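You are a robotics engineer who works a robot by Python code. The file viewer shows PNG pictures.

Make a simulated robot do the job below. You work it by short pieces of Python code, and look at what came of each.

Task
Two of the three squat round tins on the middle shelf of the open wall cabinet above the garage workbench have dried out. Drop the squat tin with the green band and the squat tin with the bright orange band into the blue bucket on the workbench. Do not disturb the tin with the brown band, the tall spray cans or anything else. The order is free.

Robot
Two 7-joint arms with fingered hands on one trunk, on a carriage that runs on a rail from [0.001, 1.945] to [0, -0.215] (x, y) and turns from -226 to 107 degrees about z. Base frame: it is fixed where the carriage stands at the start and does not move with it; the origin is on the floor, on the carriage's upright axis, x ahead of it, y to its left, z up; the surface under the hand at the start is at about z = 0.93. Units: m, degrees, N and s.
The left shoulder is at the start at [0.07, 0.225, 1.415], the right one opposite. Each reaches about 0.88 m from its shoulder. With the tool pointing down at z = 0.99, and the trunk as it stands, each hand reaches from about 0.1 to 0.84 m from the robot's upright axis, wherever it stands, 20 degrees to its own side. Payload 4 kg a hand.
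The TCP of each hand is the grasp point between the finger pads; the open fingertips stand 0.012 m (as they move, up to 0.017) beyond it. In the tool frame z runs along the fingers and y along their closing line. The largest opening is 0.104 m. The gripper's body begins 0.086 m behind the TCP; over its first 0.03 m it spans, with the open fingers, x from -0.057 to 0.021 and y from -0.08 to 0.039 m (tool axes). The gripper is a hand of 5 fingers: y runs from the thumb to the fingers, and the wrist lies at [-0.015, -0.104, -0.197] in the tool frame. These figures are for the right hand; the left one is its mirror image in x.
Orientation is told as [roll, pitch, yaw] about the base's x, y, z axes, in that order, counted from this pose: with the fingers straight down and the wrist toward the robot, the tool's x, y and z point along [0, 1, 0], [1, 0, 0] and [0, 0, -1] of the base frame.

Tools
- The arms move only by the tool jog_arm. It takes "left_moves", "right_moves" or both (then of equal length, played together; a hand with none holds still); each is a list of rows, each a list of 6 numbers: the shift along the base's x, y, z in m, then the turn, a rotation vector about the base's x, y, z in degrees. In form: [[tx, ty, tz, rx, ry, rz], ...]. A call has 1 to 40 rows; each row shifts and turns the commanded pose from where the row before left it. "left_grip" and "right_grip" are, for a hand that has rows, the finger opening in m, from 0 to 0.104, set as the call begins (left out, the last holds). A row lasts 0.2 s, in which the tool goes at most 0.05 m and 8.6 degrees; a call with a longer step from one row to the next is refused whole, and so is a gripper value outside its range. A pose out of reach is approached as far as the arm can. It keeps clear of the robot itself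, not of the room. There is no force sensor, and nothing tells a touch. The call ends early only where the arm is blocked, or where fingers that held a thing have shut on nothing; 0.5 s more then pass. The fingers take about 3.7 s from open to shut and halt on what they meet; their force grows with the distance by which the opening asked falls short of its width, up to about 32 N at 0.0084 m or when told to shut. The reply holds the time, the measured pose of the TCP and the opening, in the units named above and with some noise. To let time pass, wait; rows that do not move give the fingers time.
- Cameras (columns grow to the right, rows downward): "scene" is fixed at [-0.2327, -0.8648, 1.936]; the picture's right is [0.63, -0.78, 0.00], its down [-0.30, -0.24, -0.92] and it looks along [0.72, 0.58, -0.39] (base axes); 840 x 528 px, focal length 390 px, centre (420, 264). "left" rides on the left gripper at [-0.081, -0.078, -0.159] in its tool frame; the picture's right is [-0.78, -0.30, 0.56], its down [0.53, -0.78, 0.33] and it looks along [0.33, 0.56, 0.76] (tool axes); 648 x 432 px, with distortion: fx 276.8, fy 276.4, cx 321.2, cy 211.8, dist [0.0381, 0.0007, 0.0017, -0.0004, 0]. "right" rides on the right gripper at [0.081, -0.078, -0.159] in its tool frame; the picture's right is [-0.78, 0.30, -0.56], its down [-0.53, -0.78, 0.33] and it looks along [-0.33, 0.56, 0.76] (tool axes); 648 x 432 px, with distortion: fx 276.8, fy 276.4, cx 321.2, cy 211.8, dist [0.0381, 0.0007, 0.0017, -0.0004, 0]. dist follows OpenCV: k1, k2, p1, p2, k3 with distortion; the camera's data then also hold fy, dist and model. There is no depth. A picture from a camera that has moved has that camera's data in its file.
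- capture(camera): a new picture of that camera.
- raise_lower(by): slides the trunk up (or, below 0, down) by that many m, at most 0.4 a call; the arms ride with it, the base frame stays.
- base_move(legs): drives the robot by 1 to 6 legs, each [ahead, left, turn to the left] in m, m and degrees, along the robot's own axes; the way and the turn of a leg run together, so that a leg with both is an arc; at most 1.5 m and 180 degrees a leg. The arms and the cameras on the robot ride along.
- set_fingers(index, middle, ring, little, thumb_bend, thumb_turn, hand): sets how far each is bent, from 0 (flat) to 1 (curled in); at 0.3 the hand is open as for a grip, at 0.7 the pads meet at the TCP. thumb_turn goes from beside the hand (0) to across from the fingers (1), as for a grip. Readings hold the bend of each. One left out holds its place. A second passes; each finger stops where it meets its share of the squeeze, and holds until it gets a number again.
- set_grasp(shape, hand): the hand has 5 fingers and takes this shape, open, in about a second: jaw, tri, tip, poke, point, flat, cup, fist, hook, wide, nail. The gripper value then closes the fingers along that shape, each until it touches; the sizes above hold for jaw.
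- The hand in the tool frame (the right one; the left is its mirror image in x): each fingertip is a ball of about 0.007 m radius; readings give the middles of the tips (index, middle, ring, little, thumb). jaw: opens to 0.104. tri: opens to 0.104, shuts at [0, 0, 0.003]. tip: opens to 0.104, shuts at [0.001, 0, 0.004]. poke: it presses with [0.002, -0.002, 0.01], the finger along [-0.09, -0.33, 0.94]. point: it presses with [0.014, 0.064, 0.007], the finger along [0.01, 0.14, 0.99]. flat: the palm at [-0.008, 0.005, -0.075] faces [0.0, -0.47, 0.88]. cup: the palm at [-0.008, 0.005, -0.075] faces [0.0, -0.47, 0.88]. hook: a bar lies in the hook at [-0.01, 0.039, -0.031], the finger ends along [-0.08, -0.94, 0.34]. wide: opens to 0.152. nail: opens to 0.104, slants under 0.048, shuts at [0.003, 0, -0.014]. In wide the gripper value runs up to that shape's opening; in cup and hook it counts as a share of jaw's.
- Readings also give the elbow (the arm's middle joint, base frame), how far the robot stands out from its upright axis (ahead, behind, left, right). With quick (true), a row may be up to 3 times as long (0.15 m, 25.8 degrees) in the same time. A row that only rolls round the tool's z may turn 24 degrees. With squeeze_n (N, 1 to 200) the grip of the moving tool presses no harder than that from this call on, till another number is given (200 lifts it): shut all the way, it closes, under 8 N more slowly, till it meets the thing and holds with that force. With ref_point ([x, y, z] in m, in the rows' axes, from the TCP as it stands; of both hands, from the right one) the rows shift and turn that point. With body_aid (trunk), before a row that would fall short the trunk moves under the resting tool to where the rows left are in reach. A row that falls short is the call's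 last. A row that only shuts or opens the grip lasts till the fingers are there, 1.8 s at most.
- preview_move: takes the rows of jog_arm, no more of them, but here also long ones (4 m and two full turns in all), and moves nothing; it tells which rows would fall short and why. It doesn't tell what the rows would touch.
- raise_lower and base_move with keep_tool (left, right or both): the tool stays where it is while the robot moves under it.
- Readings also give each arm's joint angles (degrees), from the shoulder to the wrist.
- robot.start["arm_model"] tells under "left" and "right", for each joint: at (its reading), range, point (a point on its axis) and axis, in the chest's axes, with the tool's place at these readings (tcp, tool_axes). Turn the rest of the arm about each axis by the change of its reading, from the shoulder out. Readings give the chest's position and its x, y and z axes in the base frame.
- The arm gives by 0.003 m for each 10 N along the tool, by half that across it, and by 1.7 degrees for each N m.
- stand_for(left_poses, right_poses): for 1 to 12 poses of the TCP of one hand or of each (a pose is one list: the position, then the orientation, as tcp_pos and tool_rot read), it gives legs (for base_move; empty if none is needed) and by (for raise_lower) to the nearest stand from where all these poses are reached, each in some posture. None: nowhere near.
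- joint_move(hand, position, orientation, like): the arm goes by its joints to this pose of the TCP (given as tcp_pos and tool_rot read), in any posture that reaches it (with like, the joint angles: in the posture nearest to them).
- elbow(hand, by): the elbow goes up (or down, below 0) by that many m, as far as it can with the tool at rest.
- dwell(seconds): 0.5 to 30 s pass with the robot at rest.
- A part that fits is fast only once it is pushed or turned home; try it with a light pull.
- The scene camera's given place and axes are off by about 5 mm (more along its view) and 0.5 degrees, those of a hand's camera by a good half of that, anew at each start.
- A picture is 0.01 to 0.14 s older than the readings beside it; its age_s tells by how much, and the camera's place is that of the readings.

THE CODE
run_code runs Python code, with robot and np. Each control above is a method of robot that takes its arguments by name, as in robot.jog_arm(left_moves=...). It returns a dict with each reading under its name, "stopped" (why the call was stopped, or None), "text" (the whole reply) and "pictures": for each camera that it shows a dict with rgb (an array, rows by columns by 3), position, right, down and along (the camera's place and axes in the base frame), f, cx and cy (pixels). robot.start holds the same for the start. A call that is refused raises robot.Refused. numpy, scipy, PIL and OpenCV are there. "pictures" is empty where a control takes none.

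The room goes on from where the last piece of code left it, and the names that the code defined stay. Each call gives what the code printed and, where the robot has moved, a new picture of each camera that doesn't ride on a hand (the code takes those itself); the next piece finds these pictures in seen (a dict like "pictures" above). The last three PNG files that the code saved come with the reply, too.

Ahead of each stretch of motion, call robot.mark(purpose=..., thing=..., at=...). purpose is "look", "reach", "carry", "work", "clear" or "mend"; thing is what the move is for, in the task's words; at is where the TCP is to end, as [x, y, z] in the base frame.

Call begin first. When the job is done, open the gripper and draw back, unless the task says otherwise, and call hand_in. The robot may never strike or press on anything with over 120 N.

Request:
begin()

```text
The code runs in /workdir/runs/start0.
time: 0.0
left_tcp_pos: [0.6256, 0.0187, 1.1309]
left_tool_rot: [-0.1, 0.0, 0.0]
left_finger_gap: 0.1037
left_shape: jaw
left_bend: [0.3, 0.3, 0.3, 0.3, 0.3, 0.97]
left_fingertips: [[-0.0054, 0.0582, 0.0033], [0.0112, 0.0594, 0.0041], [0.0279, 0.0598, 0.0007], [0.0431, 0.0573, -0.019], [-0.0001, -0.0593, 0.0029]]
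left_joint angles: [50.9, 10.5, -50.4, 89.5, 17.3, -90.5, 49.2]
left_elbow: [0.3423, 0.2721, 1.2126]
right_tcp_pos: [0.2269, -0.2156, 0.9798]
right_tool_rot: [0.0, 0.0, -0.1]
right_finger_gap: 0.1037
right_shape: jaw
right_bend: [0.3, 0.3, 0.3, 0.3, 0.3, 0.97]
right_fingertips: [[0.0058, 0.0578, 0.0031], [-0.0109, 0.0587, 0.0039], [-0.0272, 0.0589, -0.0002], [-0.0428, 0.0574, -0.019], [0.0001, -0.0592, 0.0021]]
right_joint angles: [-48.2, 41.1, -19.4, 143.8, -19.0, -59.0, 52.3]
right_elbow: [-0.1089, -0.4445, 1.2293]
trunk travel left (down, up): [-0.91, 0.03]
robot x, y, heading: [-0.001, 0.0019, 0.2]
stands out: [0.701, 0.228, 2.165, 0.518]
chest position: [0.0001, 0.0004, 1.4155]
chest axes: [[1.0, 0.0, 0.0], [0.0, 1.0, 0.0], [0.0, 0.0, 1.0]]
at 0 s; pictures: scene
```

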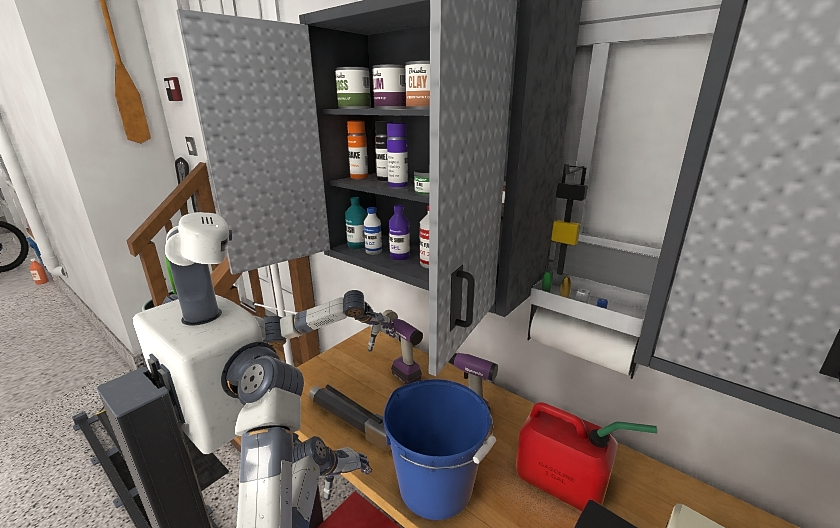

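```python
from PIL import Image
import json
print({k:v for k,v in robot.start.items() if k not in('pictures','text')})
P={}
for c in ['scene','left','right']:
    r=robot.capture(camera=c)
    p=r['pictures'][c]; P[c]=p
    print(c,{k:v for k,v in p.items() if k!='rgb'})
    im=Image.fromarray(p['rgb']); im.resize((im.width*2,im.height*2),Image.LANCZOS).save(f'{c}0.png')
```

```text
{'stopped': None, 'time': 0.0, 'left_tcp_pos': [0.6256, 0.0187, 1.1309], 'left_tool_rot': [-0.1, 0.0, 0.0], 'left_finger_gap': 0.1037, 'left_shape': 'jaw', 'left_bend': [0.3, 0.3, 0.3, 0.3, 0.3, 0.97], 'left_fingertips': [[-0.0054, 0.0582, 0.0033], [0.0112, 0.0594, 0.0041], [0.0279, 0.0598, 0.0007], [0.0431, 0.0573, -0.019], [-0.0001, -0.0593, 0.0029]], 'left_joint angles': [50.9, 10.5, -50.4, 89.5, 17.3, -90.5, 49.2], 'left_elbow': [0.3423, 0.2721, 1.2126], 'right_tcp_pos': [0.2269, -0.2156, 0.9798], 'right_tool_rot': [0.0, 0.0, -0.1], 'right_finger_gap': 0.1037, 'right_shape': 'jaw', 'right_bend': [0.3, 0.3, 0.3, 0.3, 0.3, 0.97], 'right_fingertips': [[0.0058, 0.0578, 0.0031], [-0.0109, 0.0587, 0.0039], [-0.0272, 0.0589, -0.0002], [-0.0428, 0.0574, -0.019], [0.0001, -0.0592, 0.0021]], 'right_joint angles': [-48.2, 41.1, -19.4, 143.8, -19.0, -59.0, 52.3], 'right_elbow': [-0.1089, -0.4445, 1.2293], 'trunk travel left (down, up)': [-0.91, 0.03], 'robot x, y, heading': [-0.001, 0.0019, 0.2], 'stands out': [0.701, 0.228, 2.165, 0.518], 'chest position': [0.0001, 0.0004, 1.4155], 'chest axes': [[1.0, 0.0, 0.0], [0.0, 1.0, 0.0], [0.0, 0.0, 1.0]], 'arm_model': {'left': {'at': [50.89, 10.51, -50.44, 89.53, 17.34, -90.51, 49.18], 'range': [[-66.0, 170.0], [-23.0, 147.0], [-147.0, 147.0], [2.0, 144.0], [-164.0, 164.0], [-115.0, 115.0], [-172.0, 172.0]], 'point': [[0.07, 0.155, 0.0], [0.07, 0.225, 0.0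], [0.1478, 0.2436, -0.0633], [0.3396, 0.2719, -0.2027], [0.4077, 0.1982, -0.1742], [0.5203, 0.0336, -0.0871], [0.5533, 0.0336, -0.131]], 'axis': [[0.0, -1.0, 0.0], [0.6308, 0.0, 0.776], [-0.763, -0.1824, 0.6202], [-0.3961, -0.6262, -0.6715], [-0.5171, 0.7565, -0.4004], [-0.6042, -0.654, -0.4552], [-0.6016, -0.0002, 0.7988]], 'slides': [False, False, False, False, False, False, False], 'tcp': [0.6246, 0.0186, -0.2844], 'tool_axes': [[-0.0004, 1.0, -0.0001], [1.0, 0.0004, -0.0003], [-0.0003, -0.0001, -1.0]]}, 'right': {'at': [-48.18, 41.11, -19.42, 143.81, -19.03, -59.0, 52.33], 'range': [[-66.0, 170.0], [-23.0, 147.0], [-147.0, 147.0], [2.0, 144.0], [-164.0, 164.0], [-115.0, 115.0], [-172.0, 172.0]], 'point': [[0.07, -0.155, 0.0], [0.07, -0.225, 0.0], [0.0127, -0.2921, -0.0512], [-0.1116, -0.4435, -0.1878], [-0.0361, -0.3778, -0.2172], [0.1223, -0.2301, -0.238], [0.1555, -0.2301, -0.2819]], 'axis': [[0.0, -1.0, 0.0], [-0.6668, 0.0, 0.7452], [-0.5615, -0.6575, -0.5024], [0.6838, -0.7106, 0.1657], [0.7283, 0.6786, -0.0955], [0.6319, -0.6111, 0.4767], [0.6023, 0.0002, -0.7983]], 'slides': [False, False, False, False, False, False, False], 'tcp': [0.2269, -0.2151, -0.4352], 'tool_axes': [[-0.0001, 1.0, 0.0002], [1.0, 0.0001, 0.0006], [0.0006, 0.0002, -1.0]]}}}
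scene {'position': array([-0.2327, -0.8648,  1.936 ]), 'right': array([ 0.6258, -0.78  ,  0.    ]), 'down': array([-0.3047, -0.2445, -0.9205]), 'along': array([ 0.718 ,  0.5761, -0.3907]), 'f': 389.6, 'cx': 420.0, 'cy': 264.0, 'age_s': 0.105}
left {'position': array([ 0.5474, -0.0631,  1.2914]), 'right': array([-0.2949, -0.7764, -0.557 ]), 'down': array([-0.7777,  0.5338, -0.3322]), 'along': array([ 0.5553,  0.3352, -0.7612]), 'f': 276.8, 'cx': 321.2, 'cy': 211.8, 'fy': 276.4, 'dist': array([ 0.0381,  0.0007,  0.0017, -0.0004,  0.    ]), 'model': 'radial', 'age_s': 0.02}
right {'position': array([ 0.1478, -0.136 ,  1.1406]), 'right': array([ 0.2968, -0.7763,  0.5562]), 'down': array([-0.7763, -0.5353, -0.3329]), 'along': array([ 0.5562, -0.3329, -0.7615]), 'f': 276.8, 'cx': 321.2, 'cy': 211.8, 'fy': 276.4, 'dist': array([ 0.0381,  0.0007,  0.0017, -0.0004,  0.    ]), 'model': 'radial', 'age_s': 0.046}
at 0 s; pictures: scene0.png, left0.png, right0.png
```

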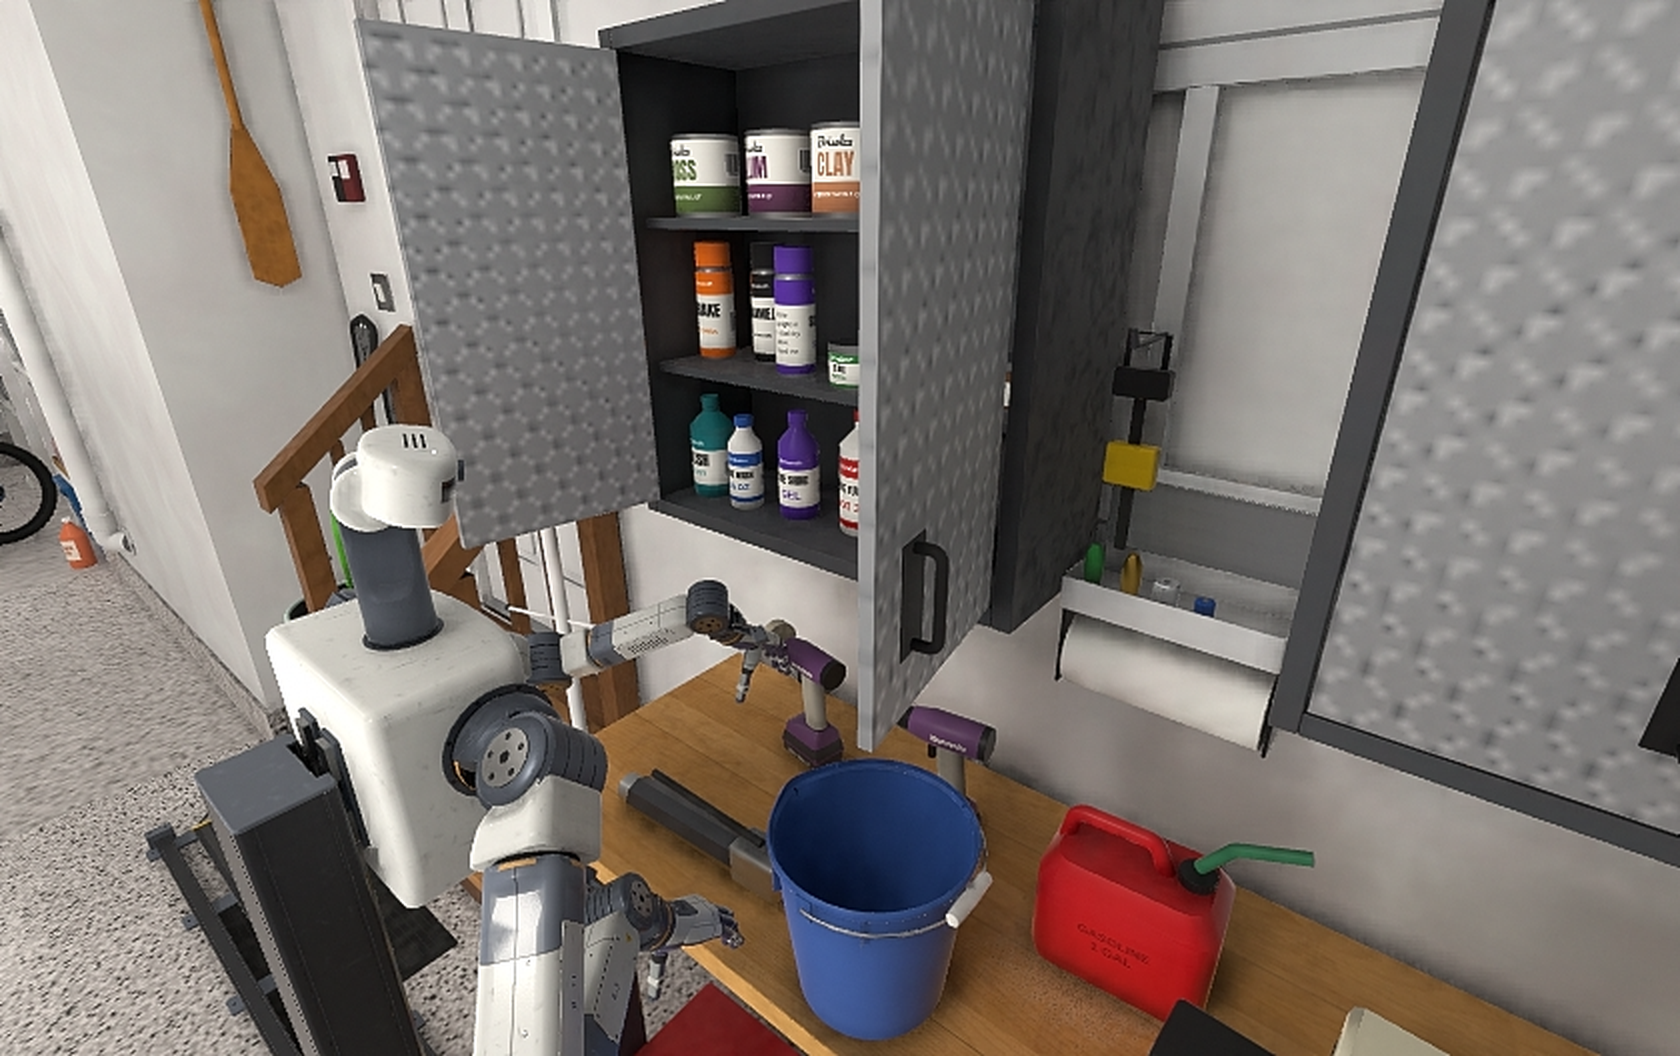

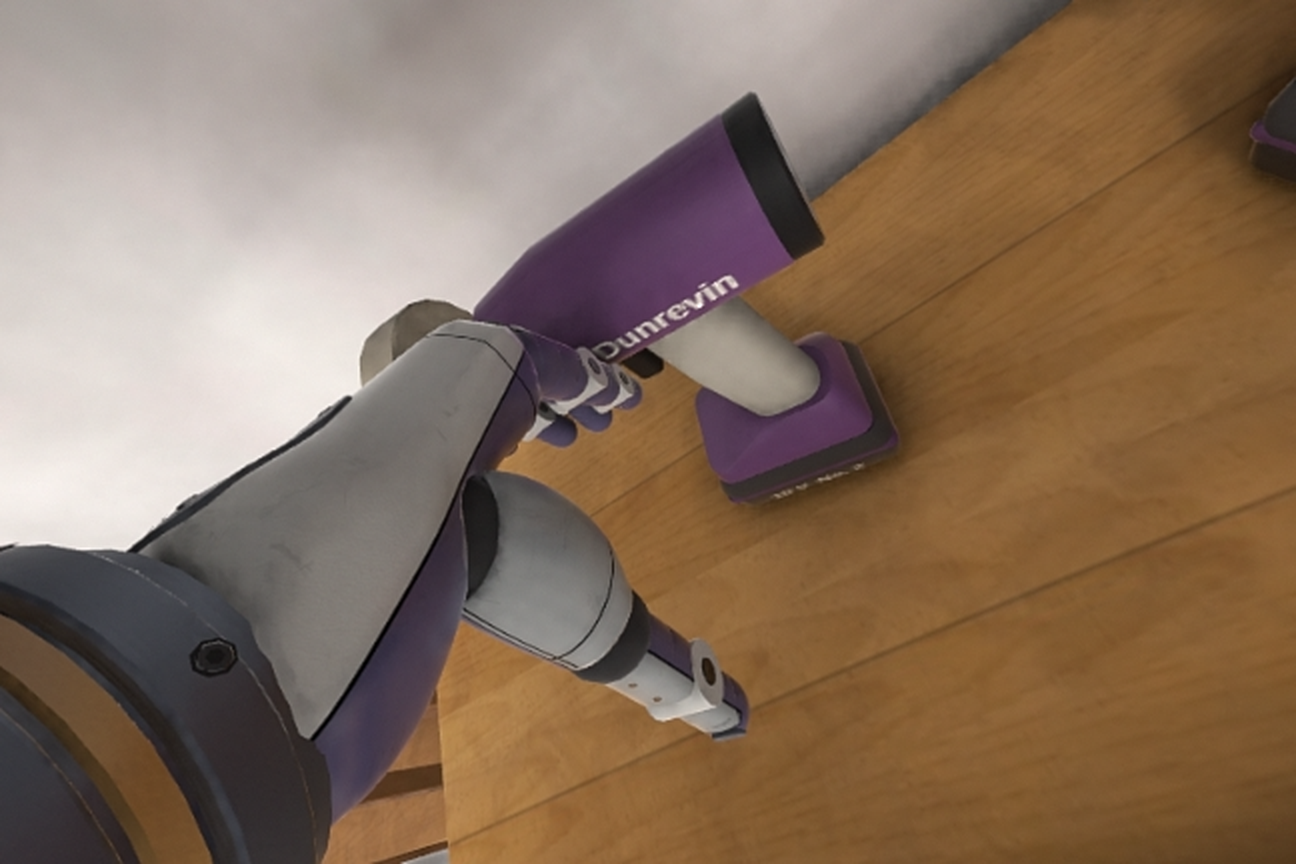

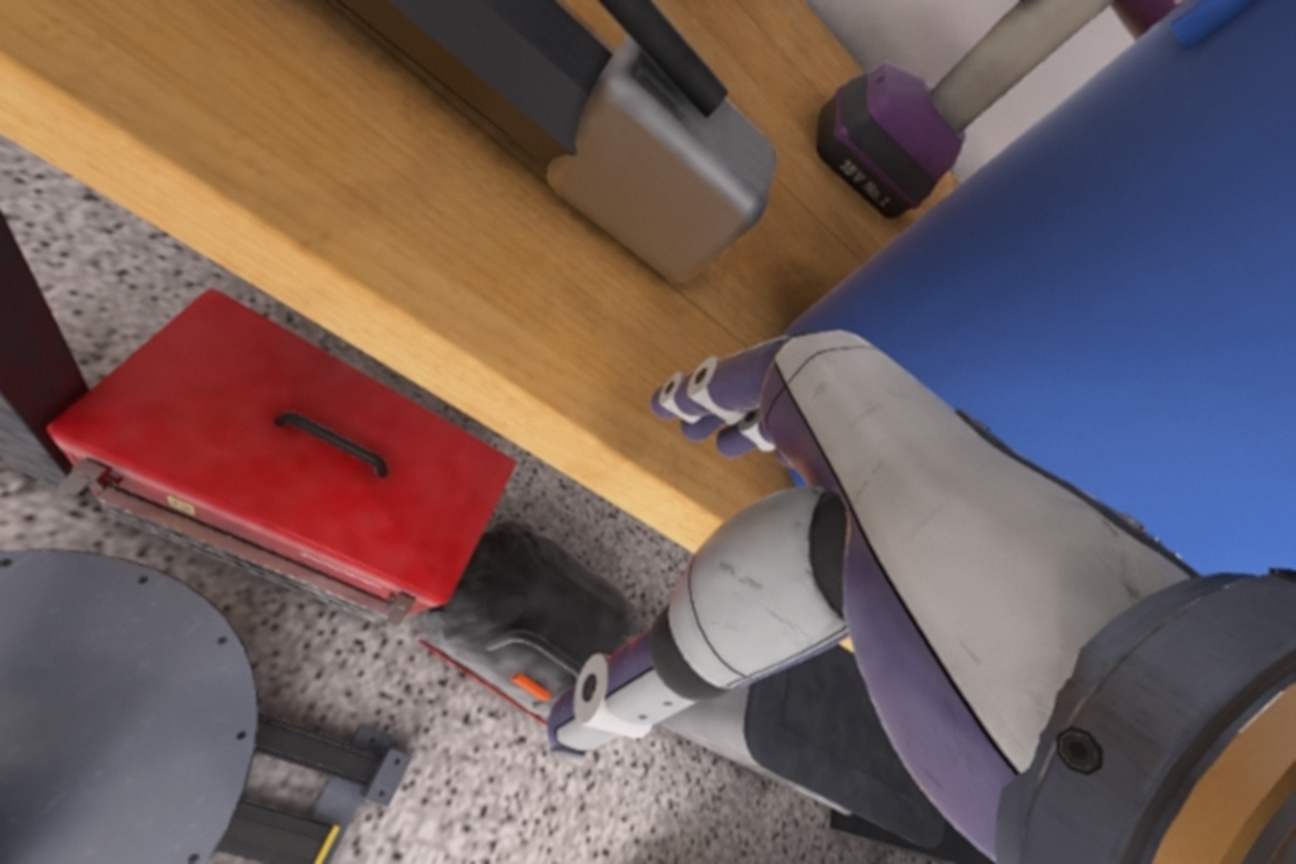

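```python
import cv2
from scipy.spatial.transform import Rotation as Rot
np.set_printoptions(precision=4,suppress=True)
def ray(p,u,v):
    if 'dist' in p:
        K=np.array([[p['f'],0,p['cx']],[0,p['fy'],p['cy']],[0,0,1]])
        x,y=cv2.undistortPoints(np.array([[[u,v]]],float),K,np.array(p['dist']))[0,0]
    else:
        x,y=(u-p['cx'])/p['f'],(v-p['cy'])/p['f']
    d=np.array(p['along'])+x*np.array(p['right'])+y*np.array(p['down'])
    return np.array(p['position']),d/np.linalg.norm(d)
def hit(p,u,v,ax,val):
    o,d=ray(p,u,v); return o+d*(val-o[ax])/d[ax]
def proj(p,X):
    X=np.atleast_2d(X)-np.array(p['position'])
    c=np.stack([X@p['right'],X@p['down'],X@p['along']],1)
    if 'dist' in p:
        K=np.array([[p['f'],0,p['cx']],[0,p['fy'],p['cy']],[0,0,1]])
        return cv2.projectPoints(c,np.zeros(3),np.zeros(3),K,np.array(p['dist']))[0][:,0]
    return np.stack([p['cx']+p['f']*c[:,0]/c[:,2],p['cy']+p['f']*c[:,1]/c[:,2]],1)
def tri(obs):
    A=np.zeros((3,3));b=np.zeros(3)
    for p,u,v in obs:
        o,d=ray(p,u,v);M=np.eye(3)-np.outer(d,d);A+=M;b+=M@o
    X=np.linalg.solve(A,b)
    return X,[np.round(proj(p,X)[0]-[u,v],1) for p,u,v in obs]
def crop(p,x0,y0,x1,y1,s,name,step=10):
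    im=Image.fromarray(p['rgb']).crop((x0,y0,x1,y1)).resize(((x1-x0)*s,(y1-y0)*s),Image.BICUBIC)
    from PIL import ImageDraw
    d=ImageDraw.Draw(im)
    for x in range((x0//step+1)*step,x1,step):
        d.line([((x-x0+.5)*s,0),((x-x0+.5)*s,8)],fill='yellow'); d.text(((x-x0)*s,8),str(x),fill='yellow')
    for y in range((y0//step+1)*step,y1,step):
        d.line([(0,(y-y0+.5)*s),(8,(y-y0+.5)*s)],fill='yellow'); d.text((10,(y-y0)*s-3),str(y),fill='yellow')
    im.save(name)
S=P['scene']
crop(S,300,90,540,330,5,'a.png')
crop(S,290,300,530,528,5,'b.png')
crop(S,480,160,530,230,12,'c.png')
for n,(u,v) in dict(benchcorner=(370,327),benchfront=(350,480),benchfront2=(395,526),benchback=(540,400),benchback2=(760,515),bucketbottom=(438,519)).items():
    print(n,hit(S,u,v,2,0.93))
```

```text
benchcorner [0.8644 0.3223 0.93  ]
benchfront [ 0.2548 -0.2165  0.93  ]
benchfront2 [ 0.2385 -0.4048  0.93  ]
benchback [ 0.9038 -0.5109  0.93  ]
benchback2 [ 0.8593 -1.1329  0.93  ]
bucketbottom [ 0.3218 -0.4799  0.93  ]
at 0 s; pictures: a.png, b.png, c.png
```

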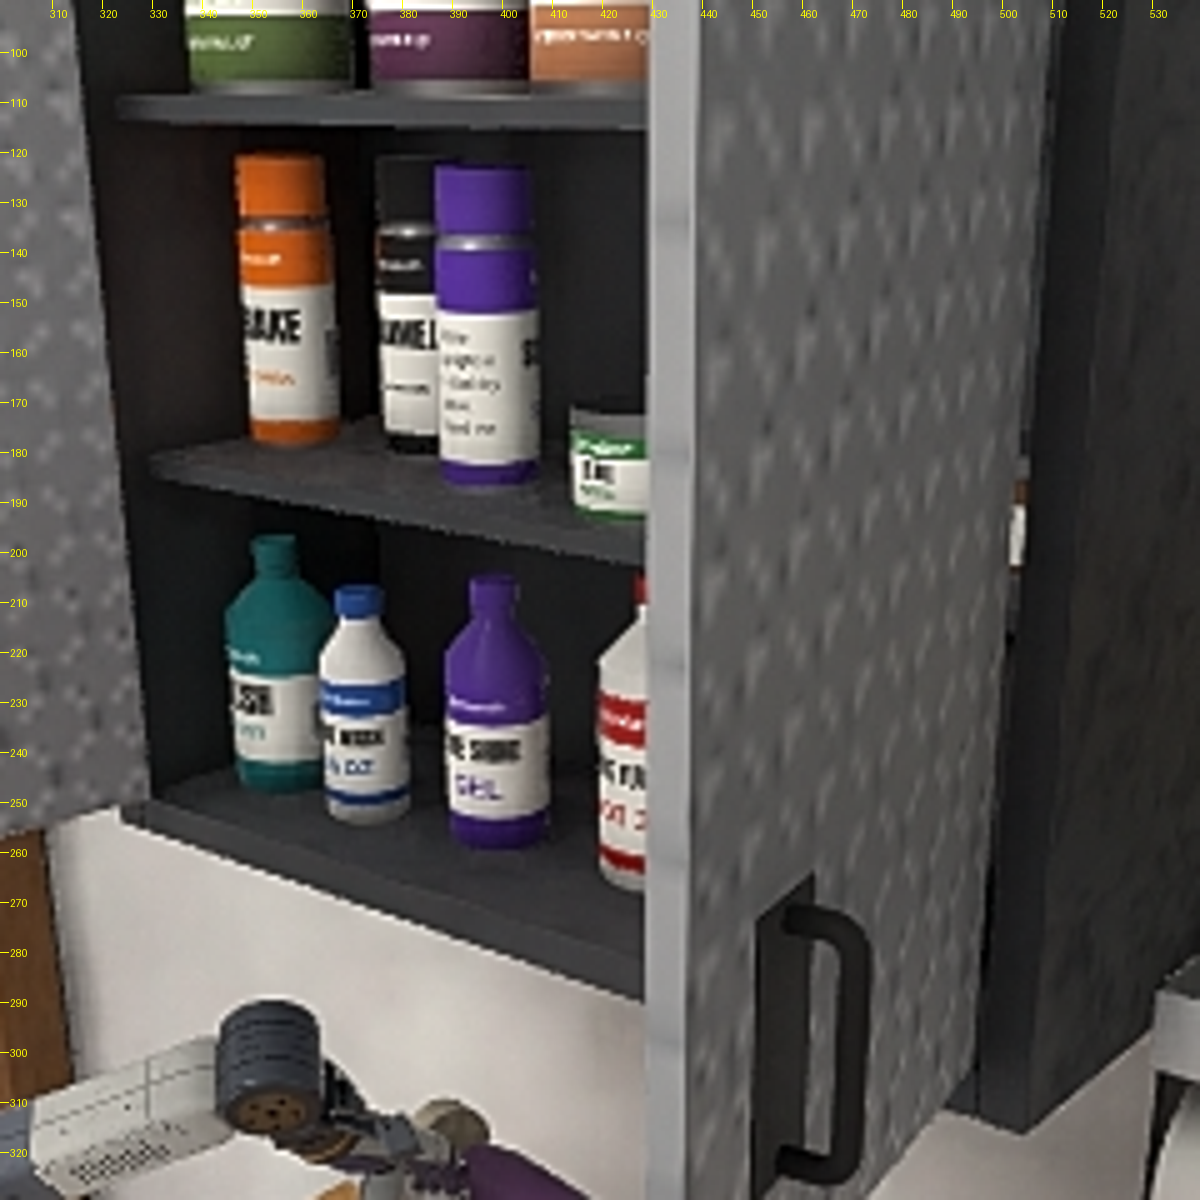

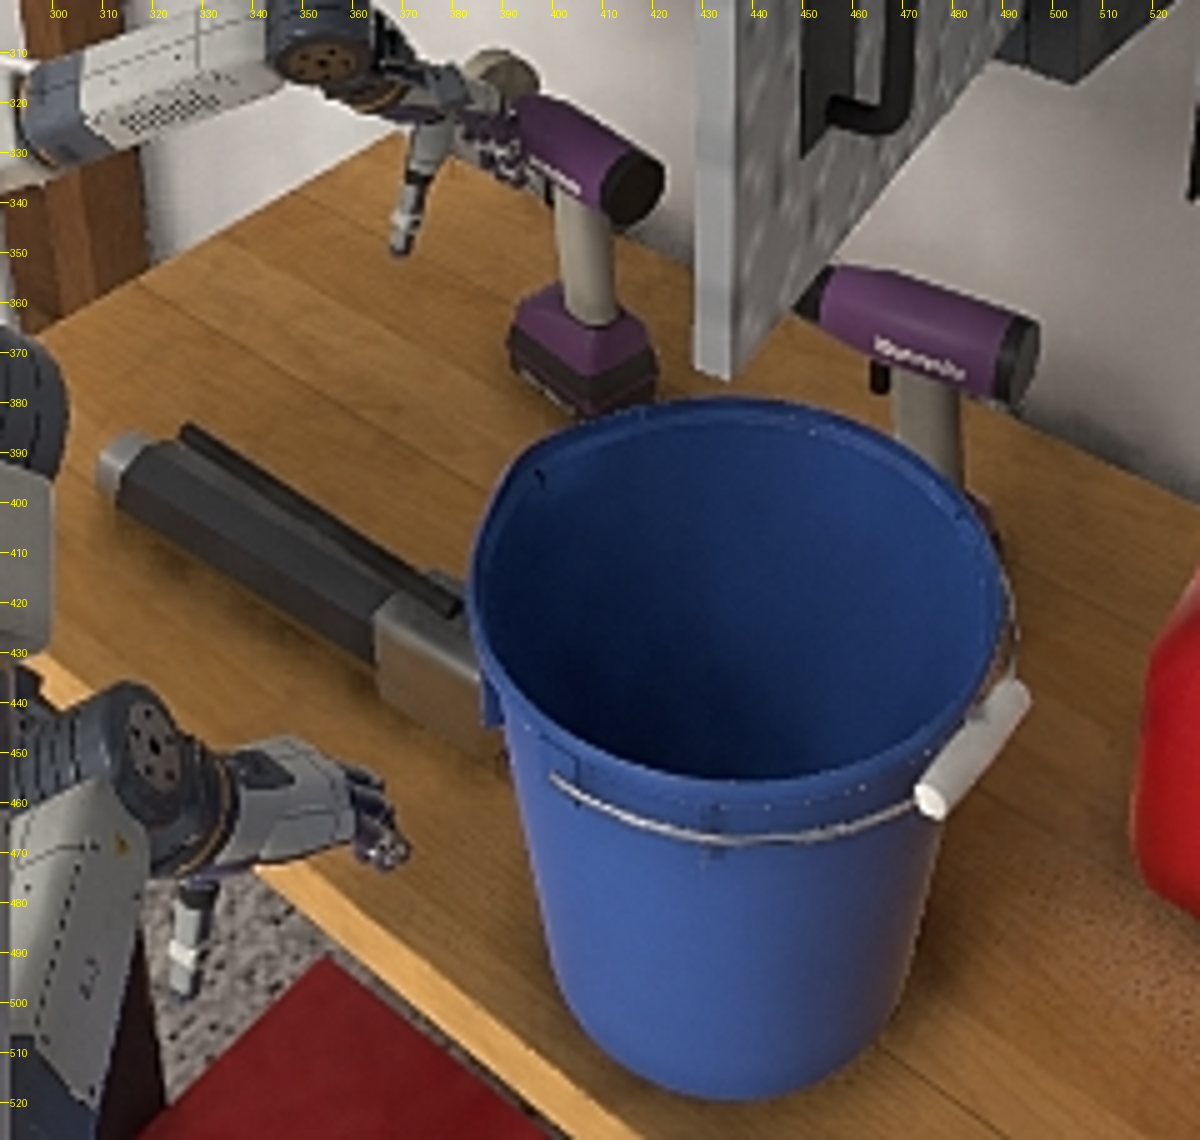

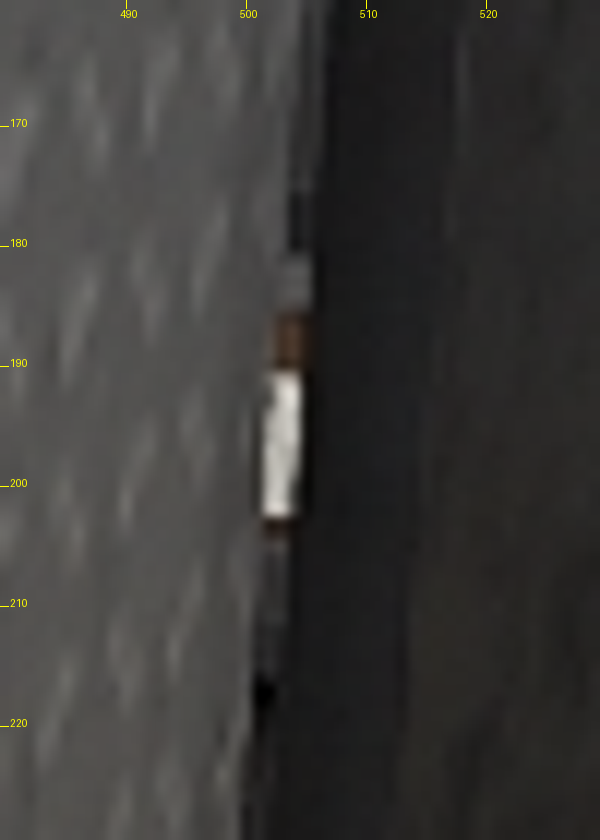

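```python
L=P['left'];Rr=P['right']
print('wall from left cam',hit(L,450,77,2,.93),hit(L,530,2,2,.93), 'right cam',hit(Rr,412,12,2,.93))
print('bench front R',hit(Rr,0,27,2,.93),hit(Rr,355,258,2,.93))
for wx in (0.88,0.9,0.92):
    b=hit(S,579,10,0,wx); b2=hit(S,553,230,0,wx)
    c=hit(S,504,316,1,b[1]); print(wx,b,b2,'front-right-bottom',c)
    fx=c[0]
    print('  front-left-bottom',hit(S,324,254,0,fx),hit(S,324,254,2,c[2]))
    print('  mid shelf front',hit(S,330,181,0,fx+.02),hit(S,428,198,0,fx+.02),' top shelf underside',hit(S,324,113,0,fx+.02),hit(S,428,115,0,fx+.02))
    zb=c[2]+0.02
    print('  right door',hit(S,429,374,2,zb),hit(S,435,375,2,zb),hit(S,494,304,2,zb),' left door',hit(S,231,274,2,zb),hit(S,329,249,2,zb))
# bucket
from scipy.optimize import least_squares
rim=[(384,416),(390,440),(410,453),(435,457),(462,454),(482,440),(490,420),(484,402),(465,385),(435,379),(410,383)]
bot=[(403,503),(412,513),(425,518),(438,519.5),(455,515),(466,506)]
def circ(pts,z):
    Q=np.array([hit(S,u,v,2,z)[:2] for u,v in pts])
    r=least_squares(lambda a:np.linalg.norm(Q-a[:2],axis=1)-a[2],[*Q.mean(0),.1]);return r.x,np.abs(r.fun).max()
print(circ(bot,.93))
for z in (1.15,1.18,1.2,1.22,1.25):print(z,circ(rim,z))
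```

```text
wall from left cam [ 0.8824 -0.1803  0.93  ] [ 0.9042 -0.3061  0.93  ] right cam [ 0.8785 -0.2593  0.93  ]
bench front R [0.2792 0.0192 0.93  ] [ 0.2779 -0.2813  0.93  ]
0.88 [ 0.88   -0.4687  2.1348] [ 0.88   -0.4802  1.5756] front-right-bottom [ 0.6245 -0.4687  1.394 ]
  front-left-bottom [0.6245 0.2967 1.3855] [0.6113 0.2788 1.394 ]
  mid shelf front [0.6445 0.246  1.6686] [ 0.6445 -0.1905  1.6728]  top shelf underside [0.6445 0.2454 1.8923] [ 0.6445 -0.1882  1.896 ]
  right door [ 0.2859 -0.4724  1.414 ] [ 0.2911 -0.484   1.414 ] [ 0.6339 -0.4314  1.414 ]  left door [0.2795 0.3297 1.414 ] [0.6247 0.2631 1.414 ]
0.9 [ 0.9    -0.4616  2.1384] [ 0.9    -0.4733  1.5691] front-right-bottom [ 0.6399 -0.4616  1.3843]
  front-left-bottom [0.6399 0.3176 1.3757] [0.6264 0.2994 1.3843]
  mid shelf front [0.6599 0.2655 1.6639] [ 0.6599 -0.1786  1.6682]  top shelf underside [0.6599 0.2649 1.8916] [ 0.6599 -0.1763  1.8953]
  right door [ 0.2956 -0.4651  1.4043] [ 0.3009 -0.4769  1.4043] [ 0.6501 -0.4233  1.4043]  left door [0.2891 0.352  1.4043] [0.6407 0.2842 1.4043]
0.92 [ 0.92   -0.4545  2.142 ] [ 0.92   -0.4664  1.5626] front-right-bottom [ 0.6553 -0.4545  1.3746]
  front-left-bottom [0.6553 0.3385 1.3658] [0.6416 0.3199 1.3746]
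  mid shelf front [0.6753 0.285  1.6592] [ 0.6753 -0.1668  1.6636]  top shelf underside [0.6753 0.2844 1.8908] [ 0.6753 -0.1645  1.8946]
  right door [ 0.3053 -0.4578  1.3946] [ 0.3107 -0.4697  1.3946] [ 0.6663 -0.4153  1.3946]  left door [0.2986 0.3743 1.3946] [0.6567 0.3052 1.3946]
(array([ 0.402 , -0.4087,  0.1088]), np.float64(0.0016613859659040525))
1.15 (array([ 0.4297, -0.3892,  0.1434]), np.float64(0.004984701159146787))
1.18 (array([ 0.4044, -0.4073,  0.1379]), np.float64(0.004794445387250296))
1.2 (array([ 0.3875, -0.4194,  0.1343]), np.float64(0.004667608213351576))
1.22 (array([ 0.3707, -0.4315,  0.1306]), np.float64(0.004540771030370067))
1.25 (array([ 0.3454, -0.4497,  0.1251]), np.float64(0.004350515262869559))
at 0 s; pictures: none, as the robot has not moved
```

```python
for z in (1.66,1.67,1.68):
    print(z,'green front',hit(S,425,194,2,z),'brown',hit(S,502.5,204.5,2,z),'purple',hit(S,397.5,186.8,2,z),'orange spray',hit(S,358.5,178,2,z))
AM=robot.start['arm_model']
R0=np.array([[0,1,0],[1,0,0],[0,0,-1.]]).T
def rpy2R(a): return Rot.from_euler('xyz',a,degrees=True).as_matrix()@R0
def R2rpy(R): return Rot.from_matrix(R@R0.T).as_euler('xyz',degrees=True)
def fk(q,side='right',chest=np.array([0,0,1.4155])):
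    m=AM[side];R=np.eye(3);t=np.zeros(3);pts=[]
    for i in range(7):
        a=np.array(m['axis'][i]);a=a/np.linalg.norm(a);p=np.array(m['point'][i])
        pts.append(R@p+t+chest)
        Ri=Rot.from_rotvec(a*np.radians(q[i]-m['at'][i])).as_matrix()
        t=t+R@(p-Ri@p);R=R@Ri
    return R@np.array(m['tcp'])+t+chest,R@np.array(m['tool_axes']).T,np.array(pts)
def ik(p,R,q0,side='right',chest=np.array([0,0,1.4155]),w=1e-4):
    rg=np.array(AM[side]['range'])
    def f(q):
        P_,R_,_=fk(q,side,chest)
        return np.r_[P_-p,0.2*Rot.from_matrix(R_@R.T).as_rotvec(),w*np.radians(q-q0)]
    r=least_squares(f,np.clip(q0,rg[:,0]+.01,rg[:,1]-.01),bounds=(rg[:,0],rg[:,1]))
    return r.x,np.linalg.norm(r.fun[:6])
def side(pitch,yaw,roll=0):
    B=np.array([[0,0,1],[0,-1,0],[1,0,0.]]).T
    return Rot.from_euler('xyz',[roll,pitch,yaw],degrees=True).as_matrix()@B
def rd():
    return robot.capture(camera='scene')
r=rd()
p0=np.array(r['right_tcp_pos']);Rs=rpy2R(r['right_tool_rot']);q0=np.array(r['right_joint angles'])
pt=np.array([0.53,-0.15,1.73]);Rt=side(20,10)
print(R2rpy(Rt))
rv=Rot.from_matrix(Rt@Rs.T).as_rotvec(degrees=True);print(rv,np.linalg.norm(rv))
pv=robot.preview_move(right_moves=[[*(pt-p0),*rv]])
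print(pv)
q=q0
for s in np.linspace(0,1,11):
    q,e=ik(p0+s*(pt-p0),Rot.from_rotvec(s*rv,degrees=True).as_matrix()@Rs,q)
    _,_,pts=fk(q);print(round(s,1),q.round(0),round(e,4),pts[3],pts[5])
```

```text
1.66 green front [ 0.7237 -0.1175  1.66  ] brown [ 0.7572 -0.3701  1.66  ] purple [0.7508 0.0224 1.66  ] orange spray [0.7777 0.2438 1.66  ]
1.67 green front [ 0.6891 -0.1446  1.67  ] brown [ 0.7213 -0.3881  1.67  ] purple [ 0.7151 -0.0097  1.67  ] orange spray [0.7411 0.2037 1.67  ]
1.68 green front [ 0.6544 -0.1717  1.68  ] brown [ 0.6854 -0.406   1.68  ] purple [ 0.6795 -0.0419  1.68  ] orange spray [0.7045 0.1635 1.68  ]
Traceback (most recent call last):
  File "code4", line 29, in <module>
    p0=np.array(r['right_tcp_pos']);Rs=rpy2R(r['right_tool_rot']);q0=np.array(r['right_joint angles'])
                ~^^^^^^^^^^^^^^^^^
KeyError: 'right_tcp_pos'
at 0 s; pictures: none, as the robot has not moved
```

```python
print(r.keys(), r['text'])
r=robot.start
p0=np.array(r['right_tcp_pos']);Rs=rpy2R(r['right_tool_rot']);q0=np.array(r['right_joint angles'])
pt=np.array([0.53,-0.15,1.73]);Rt=side(20,10)
print(R2rpy(Rt))
rv=Rot.from_matrix(Rt@Rs.T).as_rotvec(degrees=True);print(rv,np.linalg.norm(rv))
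pv=robot.preview_move(right_moves=[[*map(float,pt-p0),*map(float,rv)]])
print(pv)
q=q0
for s in np.linspace(0,1,11):
    q,e=ik(p0+s*(pt-p0),Rot.from_rotvec(s*rv,degrees=True).as_matrix()@Rs,q)
    _,_,pts=fk(q);print(round(s,1),q.round(0),round(e,4),pts[3],pts[5])
```

```text
dict_keys(['stopped', 'text', 'taken', 'pictures']) taken
[ 70.   0. -80.]
[ 57.6583 -48.4669 -69.0741] 102.19954818587236
{'stopped': None, 'text': 'right hand would fall short: row 1 (row 1: joint 4 at its end (1 is at the shoulder); short by 0.812 m and 102.0 degrees; another posture of the arm reaches the last pose; with body_aid the robot looks for a place from which the rows are in reach)\nright fingertips at the last pose, as now bent (base frame): [[0.545, -0.206, 1.735], [0.54, -0.208, 1.719], [0.531, -0.209, 1.704], [0.508, -0.211, 1.697], [0.522, -0.091, 1.73]]', 'right hand would fall short': 'row 1 (row 1: joint 4 at its end (1 is at the shoulder); short by 0.812 m and 102.0 degrees; another posture of the arm reaches the last pose; with body_aid the robot looks for a place from which the rows are in reach)', 'right fingertips at the last pose, as now bent (base frame)': [[0.545, -0.206, 1.735], [0.54, -0.208, 1.719], [0.531, -0.209, 1.704], [0.508, -0.211, 1.697], [0.522, -0.091, 1.73]], 'pictures': {}}
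0.0 [-48.  41. -19. 144. -19. -59.  52.] 0.0 [-0.1117 -0.4435  1.2277] [ 0.1224 -0.2304  1.1771]
0.1 [-55.   5.   3. 144.   8. -41.  10.] 0.0521 [-0.1945 -0.2556  1.2032] [ 0.1251 -0.2455  1.18  ]
0.2 [-54.  28.   8. 144.  15. -29.  38.] 0.0956 [-0.1606 -0.3874  1.2246] [ 0.1454 -0.2961  1.196 ]
0.3 [  45.   57.  -42.  144.   54. -104.   91.] 0.1115 [ 0.2214 -0.5015  1.2867] [ 0.3125 -0.2196  1.4089]
0.4 [  80.   51.  -59.  144.   67. -115.  116.] 0.0964 [ 0.2939 -0.4799  1.3862] [ 0.2948 -0.1779  1.4936]
0.5 [ 101.   51.  -66.  144.   73. -115.  131.] 0.068 [ 0.2943 -0.4757  1.4684] [ 0.2659 -0.1659  1.5459]
0.6 [ 114.   50.  -70.  144.   72. -115.  141.] 0.0316 [ 0.2812 -0.473   1.5149] [ 0.2421 -0.1604  1.5739]
0.7 [ 121.   49.  -73.  141.   67. -115.  148.] 0.0 [ 0.2713 -0.4672  1.5452] [ 0.2363 -0.153   1.598 ]
0.8 [ 130.   43.  -77.  128.   66. -115.  150.] 0.0 [ 0.2683 -0.4427  1.5866] [ 0.2623 -0.1303  1.6582]
0.9 [ 136.   36.  -80.  114.   63. -115.  151.] 0.0 [ 0.2679 -0.4101  1.6218] [ 0.2916 -0.1058  1.7198]
1.0 [ 139.   28.  -82.   96.   58. -115.  151.] 0.0 [ 0.2705 -0.3673  1.6512] [ 0.3242 -0.0802  1.7834]
at 0 s; pictures: scene
```

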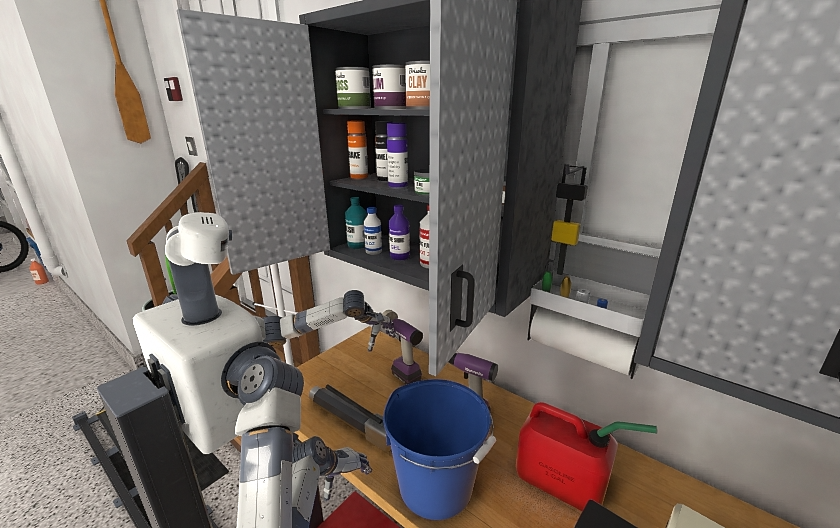

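```python
def swivel_pt(Sh,W,phi,l1=0.3405,l2=0.3206):
    d=W-Sh;D=np.linalg.norm(d);n=d/D
    a=(l1**2-l2**2+D**2)/(2*D);h=np.sqrt(max(l1**2-a*a,0))
    u=np.array([0,0,-1.]);u=u-n*(u@n);u/=np.linalg.norm(u);v=np.cross(u,n)
    return Sh+a*n+h*(np.cos(phi)*u+np.sin(phi)*v)
def ik_sw(p,R,phi,q0,chest=np.array([0,0,1.4155])):
    W=p+R@np.array([-.015,-.104,-.197]);Sh=chest+[.07,-.225,0]
    E=swivel_pt(Sh,W,np.radians(phi))
    def f(q):
        P_,R_,pts=fk(q,'right',chest)
        return np.r_[P_-p,0.2*Rot.from_matrix(R_@R.T).as_rotvec(),0.1*(pts[3]-E)]
    r=least_squares(f,q0,method='lm')
    return r.x,E,W,np.linalg.norm(r.fun)
for name,p,R in [('green20/0',[.72,-.12,1.715],side(20,0)),('green20/20',[.72,-.12,1.715],side(20,20)),('or20/10',[.72,-.25,1.715],side(20,10)),('pre20/10',[.56,-.15,1.73],side(20,10)),('pre10/20',[.55,-.15,1.72],side(10,20)),('mid',[.53,-.22,1.5],side(15,10)),('rel45/0',[.42,-.39,1.17],side(45,0)),('rel60/0',[.42,-.39,1.15],side(60,0))]:
    print(name)
    for phi in (-20,0,20,40,60):
        q,E,W,e=ik_sw(np.array(p),R,phi,np.array([60,10,-20,90,30,-50,50.]))
        print('  ',phi,q.round(0),E.round(3),W.round(3),round(e,4))
```

```text
green20/0
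   -20 [104. -32.  24.  50. -77. -83. 101.] [ 0.35  -0.053  1.506] [ 0.53  -0.016  1.768] 0.0
   0 [102. -24.   5.  50. -59. -91. 104.] [ 0.37  -0.088  1.5  ] [ 0.53  -0.016  1.768] 0.0
   20 [103. -16. -13.  50. -41. -98. 109.] [ 0.384 -0.128  1.506] [ 0.53  -0.016  1.768] 0.0
   40 [ 106.   -8.  -31.   50.  -21. -102.  117.] [ 0.388 -0.165  1.523] [ 0.53  -0.016  1.768] 0.0
   60 [ 111.   -2.  -49.   50.   -1. -104.  125.] [ 0.382 -0.197  1.549] [ 0.53  -0.016  1.768] 0.0
green20/20
   -20 [ 98. -28.  20.  65. -51. -83.  80.] [ 0.368 -0.073  1.479] [ 0.506 -0.087  1.768] 0.0
   0 [ 96. -17.   2.  65. -35. -91.  89.] [ 0.39  -0.124  1.471] [ 0.506 -0.087  1.768] 0.0
   20 [ 98.  -7. -15.  65. -17. -96.  99.] [ 0.401 -0.178  1.479] [ 0.506 -0.087  1.768] 0.0
   40 [102.   3. -32.  65.   0. -97. 110.] [ 0.4   -0.229  1.501] [ 0.506 -0.087  1.768] 0.0
   60 [109.  10. -50.  65.  18. -95. 120.] [ 0.385 -0.272  1.535] [ 0.506 -0.087  1.768] 0.0
or20/10
   -20 [ 97. -16.  18.  68. -49. -85.  78.] [ 0.393 -0.135  1.475] [ 0.515 -0.181  1.768] 0.0
   0 [ 95.  -6.   0.  68. -33. -92.  87.] [ 0.405 -0.192  1.467] [ 0.515 -0.181  1.768] 0.0
   20 [ 97.   5. -16.  68. -16. -97.  97.] [ 0.404 -0.249  1.475] [ 0.515 -0.181  1.768] 0.0
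   40 [102.  15. -34.  68.   2. -98. 109.] [ 0.391 -0.301  1.498] [ 0.515 -0.181  1.768] 0.0
   60 [109.  23. -53.  68.  20. -96. 120.] [ 0.368 -0.341  1.533] [ 0.515 -0.181  1.768] 0.0
pre20/10
   -20 [ 98. -41.  18.  92. -72. -96.  65.] [ 0.327 -0.009  1.472] [ 0.355 -0.081  1.783] 0.0
   0 [  95.  -27.    2.   92.  -57. -110.   72.] [ 0.371 -0.072  1.463] [ 0.355 -0.081  1.783] 0.0
   20 [  96.  -13.  -12.   92.  -39. -121.   83.] [ 0.396 -0.145  1.472] [ 0.355 -0.081  1.783] 0.0
   40 [ 101.    0.  -26.   92.  -17. -128.   98.] [ 0.4   -0.218  1.497] [ 0.355 -0.081  1.783] 0.0
   60 [ 109.   12.  -41.   92.    8. -129.  117.] [ 0.383 -0.283  1.536] [ 0.355 -0.081  1.783] 0.0
pre10/20
   -20 [ 90. -38.  13. 106. -56. -97.  63.] [ 0.342 -0.022  1.434] [ 0.33  -0.12   1.739] 0.0
   0 [  88.  -22.   -1.  106.  -42. -109.   74.] [ 0.385 -0.097  1.425] [ 0.33  -0.12   1.739] 0.0
   20 [  90.   -7.  -13.  106.  -24. -118.   89.] [ 0.407 -0.181  1.434] [ 0.33  -0.12   1.739] 0.0
   40 [  95.    8.  -26.  106.   -4. -122.  108.] [ 0.405 -0.263  1.463] [ 0.33  -0.12   1.739] 0.0
   60 [ 104.   21.  -41.  106.   18. -120.  127.] [ 0.379 -0.334  1.507] [ 0.33  -0.12   1.739] 0.0
mid
   -20 [ 47. -30.  -3. 135. -54. -92.  64.] [ 0.299 -0.052  1.232] [ 0.321 -0.151  1.536] 0.0
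   0 [  50.  -13.  -11.  135.  -46. -106.   76.] [ 0.335 -0.147  1.216] [ 0.321 -0.151  1.536] 0.0
   20 [  54.    5.  -19.  135.  -33. -119.   92.] [ 0.356 -0.247  1.232] [ 0.321 -0.151  1.536] 0.0
   40 [  62.   21.  -30.  135.  -15. -126.  113.] [ 0.361 -0.338  1.279] [ 0.321 -0.151  1.536] 0.0001
   60 [  74.   36.  -44.  135.    5. -128.  136.] [ 0.348 -0.411  1.351] [ 0.321 -0.151  1.536] 0.0001
rel45/0
   -20 [  0. -19.  26. 145. -27. -78.  61.] [ 0.089 -0.121  1.092] [ 0.27  -0.286  1.299] 0.0
   0 [ -7.  -2.  17. 145. -24. -86.  79.] [ 0.05  -0.219  1.076] [ 0.27  -0.286  1.299] 0.0
   20 [-11.  16.  10. 145. -20. -94.  97.] [ 0.028 -0.322  1.092] [ 0.27  -0.286  1.299] 0.0
   40 [-13.  34.   3. 145. -13. -99. 115.] [ 0.026 -0.418  1.138] [ 0.27  -0.286  1.299] 0.0
   60 [ -13.   53.   -5.  145.   -5. -102.  135.] [ 0.044 -0.495  1.21 ] [ 0.27  -0.286  1.299] 0.0
rel60/0
   -20 [  8. -17.  23. 140. -37. -91.  53.] [ 0.131 -0.134  1.093] [ 0.309 -0.286  1.313] 0.0
   0 [   2.    0.   14.  140.  -30. -102.   69.] [ 0.099 -0.232  1.076] [ 0.309 -0.286  1.313] 0.0
   20 [  -2.   18.    7.  140.  -19. -110.   87.] [ 0.08  -0.334  1.093] [ 0.309 -0.286  1.313] 0.0
   40 [  -3.   37.   -1.  140.   -6. -114.  108.] [ 0.077 -0.427  1.141] [ 0.309 -0.286  1.313] 0.0
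   60 [   0.   55.  -12.  140.    8. -114.  129.] [ 0.09  -0.5    1.216] [ 0.309 -0.286  1.313] 0.0
at 0 s; pictures: none, as the robot has not moved
```

```python
def seg_d(X,a,b):
    a=np.array(a);b=np.array(b);t=np.clip(((X-a)@(b-a))/((b-a)@(b-a)),0,1)
    return np.linalg.norm(X-a-t[:,None]*(b-a),axis=1)
def box_d(X,lo,hi):
    d=np.maximum(np.array(lo)-X,X-np.array(hi));return np.linalg.norm(np.maximum(d,0),axis=1)+np.minimum(d.max(1),0)
def cyl_d(X,c,r,z0,z1):
    d=np.stack([np.linalg.norm(X[:,:2]-c,axis=1)-r,np.maximum(z0-X[:,2],X[:,2]-z1)],1);return np.linalg.norm(np.maximum(d,0),axis=1)+np.minimum(d.max(1),0)
def door_d(X,a,b,z0):
    h=seg_d(np.c_[X[:,:2],0*X[:,0]],[*a,0],[*b,0])-0.01
    return np.hypot(np.maximum(h,0),np.maximum(z0-X[:,2],0))
BC=np.array([.403,-.408])
def bucket_d(X):
    Y=np.c_[np.linalg.norm(X[:,:2]-BC,axis=1),X[:,2],0*X[:,0]]
    return np.minimum(seg_d(Y,[.106,.93,0],[.128,1.18,0])-.003,seg_d(Y,[.125,1.175,0],[.143,1.175,0])-.006)
OBS={'bucket':bucket_d,
 'rdoor':lambda X:door_d(X,(.63,-.425),(.285,-.475),1.395),
 'bench':lambda X:box_d(X,[.278,-2,.88],[.9,.32,.93]),
 'tacker':lambda X:box_d(X,[.35,-.24,.93],[.45,.14,1.01]),
 'cab':lambda X:box_d(X,[.62,-.47,1.385],[.9,.3,2.2]),
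 'lfore':lambda X:seg_d(X,[.342,.272,1.213],[.52,.034,1.328])-.055,
 'lhand':lambda X:np.minimum(seg_d(X,[.547,-.063,1.291],[.55,.03,1.29])-.03,box_d(X,[.55,-.01,1.12],[.7,.08,1.27])),
 'drill1':lambda X:box_d(X,[.68,-.45,.93],[.8,.1,1.16]),
}
def body(q,chest=np.array([0,0,1.4155])):
    p,R,pts=fk(q,'right',chest)
    H=[([.006,.059,.003],.009),([-.011,.059,.004],.009),([-.028,.06,0],.009),([-.043,.057,-.019],.009),([0,-.06,.002],.009),
       ([.01,.063,-.03],.011),([-.045,.06,-.04],.011),([.01,.04,-.065],.014),([-.044,.04,-.07],.014),([0,-.052,-.04],.014),([0,-.04,-.08],.022),
       ([-.017,-.01,-.10],.04),([-.015,-.06,-.135],.042),([.081,-.078,-.159],.025)]
    X=[p+R@np.array(h) for h,_ in H];r=[b for _,b in H];n=['tip']*5+['hand']*7+['cam']
    X.append(pts[5]);r.append(.055);n.append('wrist')
    for s in np.linspace(0,.85,6): X.append(pts[3]+s*(pts[5]-pts[3]));r.append(.065 if s==0 else .05);n.append('elbow' if s==0 else 'fore')
    for s in (.4,.7): X.append(pts[1]+s*(pts[3]-pts[1]));r.append(.065);n.append('upper')
    return np.array(X),np.array(r),n
def clear(qs,obs=None,chest=np.array([0,0,1.4155])):
    obs=obs or OBS;out={}
    for i,q in enumerate(qs):
        X,r,n=body(q,chest)
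        for k,f in obs.items():
            d=f(X)-r;j=d.argmin()
            if k not in out or d[j]<out[k][0]: out[k]=(round(float(d[j]),3),n[j],i)
    return out
q1,E,W,e=ik_sw(np.array([.56,-.16,1.72]),side(5,15),15,np.array([90,-10,-10,100,-25,-105,85.]))
print(q1)
qs=[q0+s*(q1-q0) for s in np.linspace(0,1,21)]
for q in qs[::2]:
    p,R,pts=fk(q);print(p,R2rpy(R).round(0),pts[3],pts[5])
print(clear(qs))
```

```text
[  85.8462  -11.0693  -11.2446  106.8576  -34.8186 -110.3192   88.4096]
[ 0.2268 -0.2152  0.9802] [ 0. -0.  0.] [-0.1117 -0.4435  1.2277] [ 0.1223 -0.2301  1.1774]
[ 0.3171 -0.2339  0.999 ] [  0.  -9. -10.] [-0.0738 -0.4191  1.1754] [ 0.182  -0.2258  1.1771]
[ 0.4016 -0.2487  1.0366] [  5. -17. -21.] [-0.0201 -0.3931  1.1333] [ 0.2434 -0.2202  1.1922]
[ 0.477  -0.2585  1.0909] [ 13. -23. -33.] [ 0.046  -0.3658  1.1063] [ 0.3025 -0.2134  1.2234]
[ 0.5407 -0.2627  1.1595] [ 24. -26. -46.] [ 0.1194 -0.3373  1.0978] [ 0.3551 -0.2049  1.2702]
[ 0.5904 -0.2607  1.2402] [ 36. -26. -58.] [ 0.1947 -0.3079  1.1096] [ 0.3969 -0.1946  1.331 ]
[ 0.624  -0.2524  1.3305] [ 48. -22. -67.] [ 0.2655 -0.2779  1.1417] [ 0.4244 -0.1824  1.4033]
[ 0.6393 -0.2378  1.4275] [ 59. -17. -73.] [ 0.3261 -0.2474  1.1922] [ 0.4342 -0.1679  1.4833]
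[ 0.6345 -0.2171  1.5279] [ 68. -11. -76.] [ 0.3715 -0.2167  1.2574] [ 0.4243 -0.1511  1.5667]
[ 0.6082 -0.1909  1.6271] [ 77.  -5. -77.] [ 0.3979 -0.1861  1.3323] [ 0.3934 -0.1319  1.6482]
[ 0.56 -0.16  1.72] [ 85.  -0. -75.] [ 0.4035 -0.1559  1.411 ] [ 0.3419 -0.1103  1.7223]
{'bucket': (-0.044, 'hand', 6), 'rdoor': (0.085, 'hand', 13), 'bench': (0.037, 'tip', 0), 'tacker': (-0.011, 'tip', 2), 'cab': (-0.05, 'tip', 14), 'lfore': (0.112, 'wrist', 9), 'lhand': (0.067, 'wrist', 9), 'drill1': (0.09, 'tip', 9)}
at 0 s; pictures: none, as the robot has not moved
```

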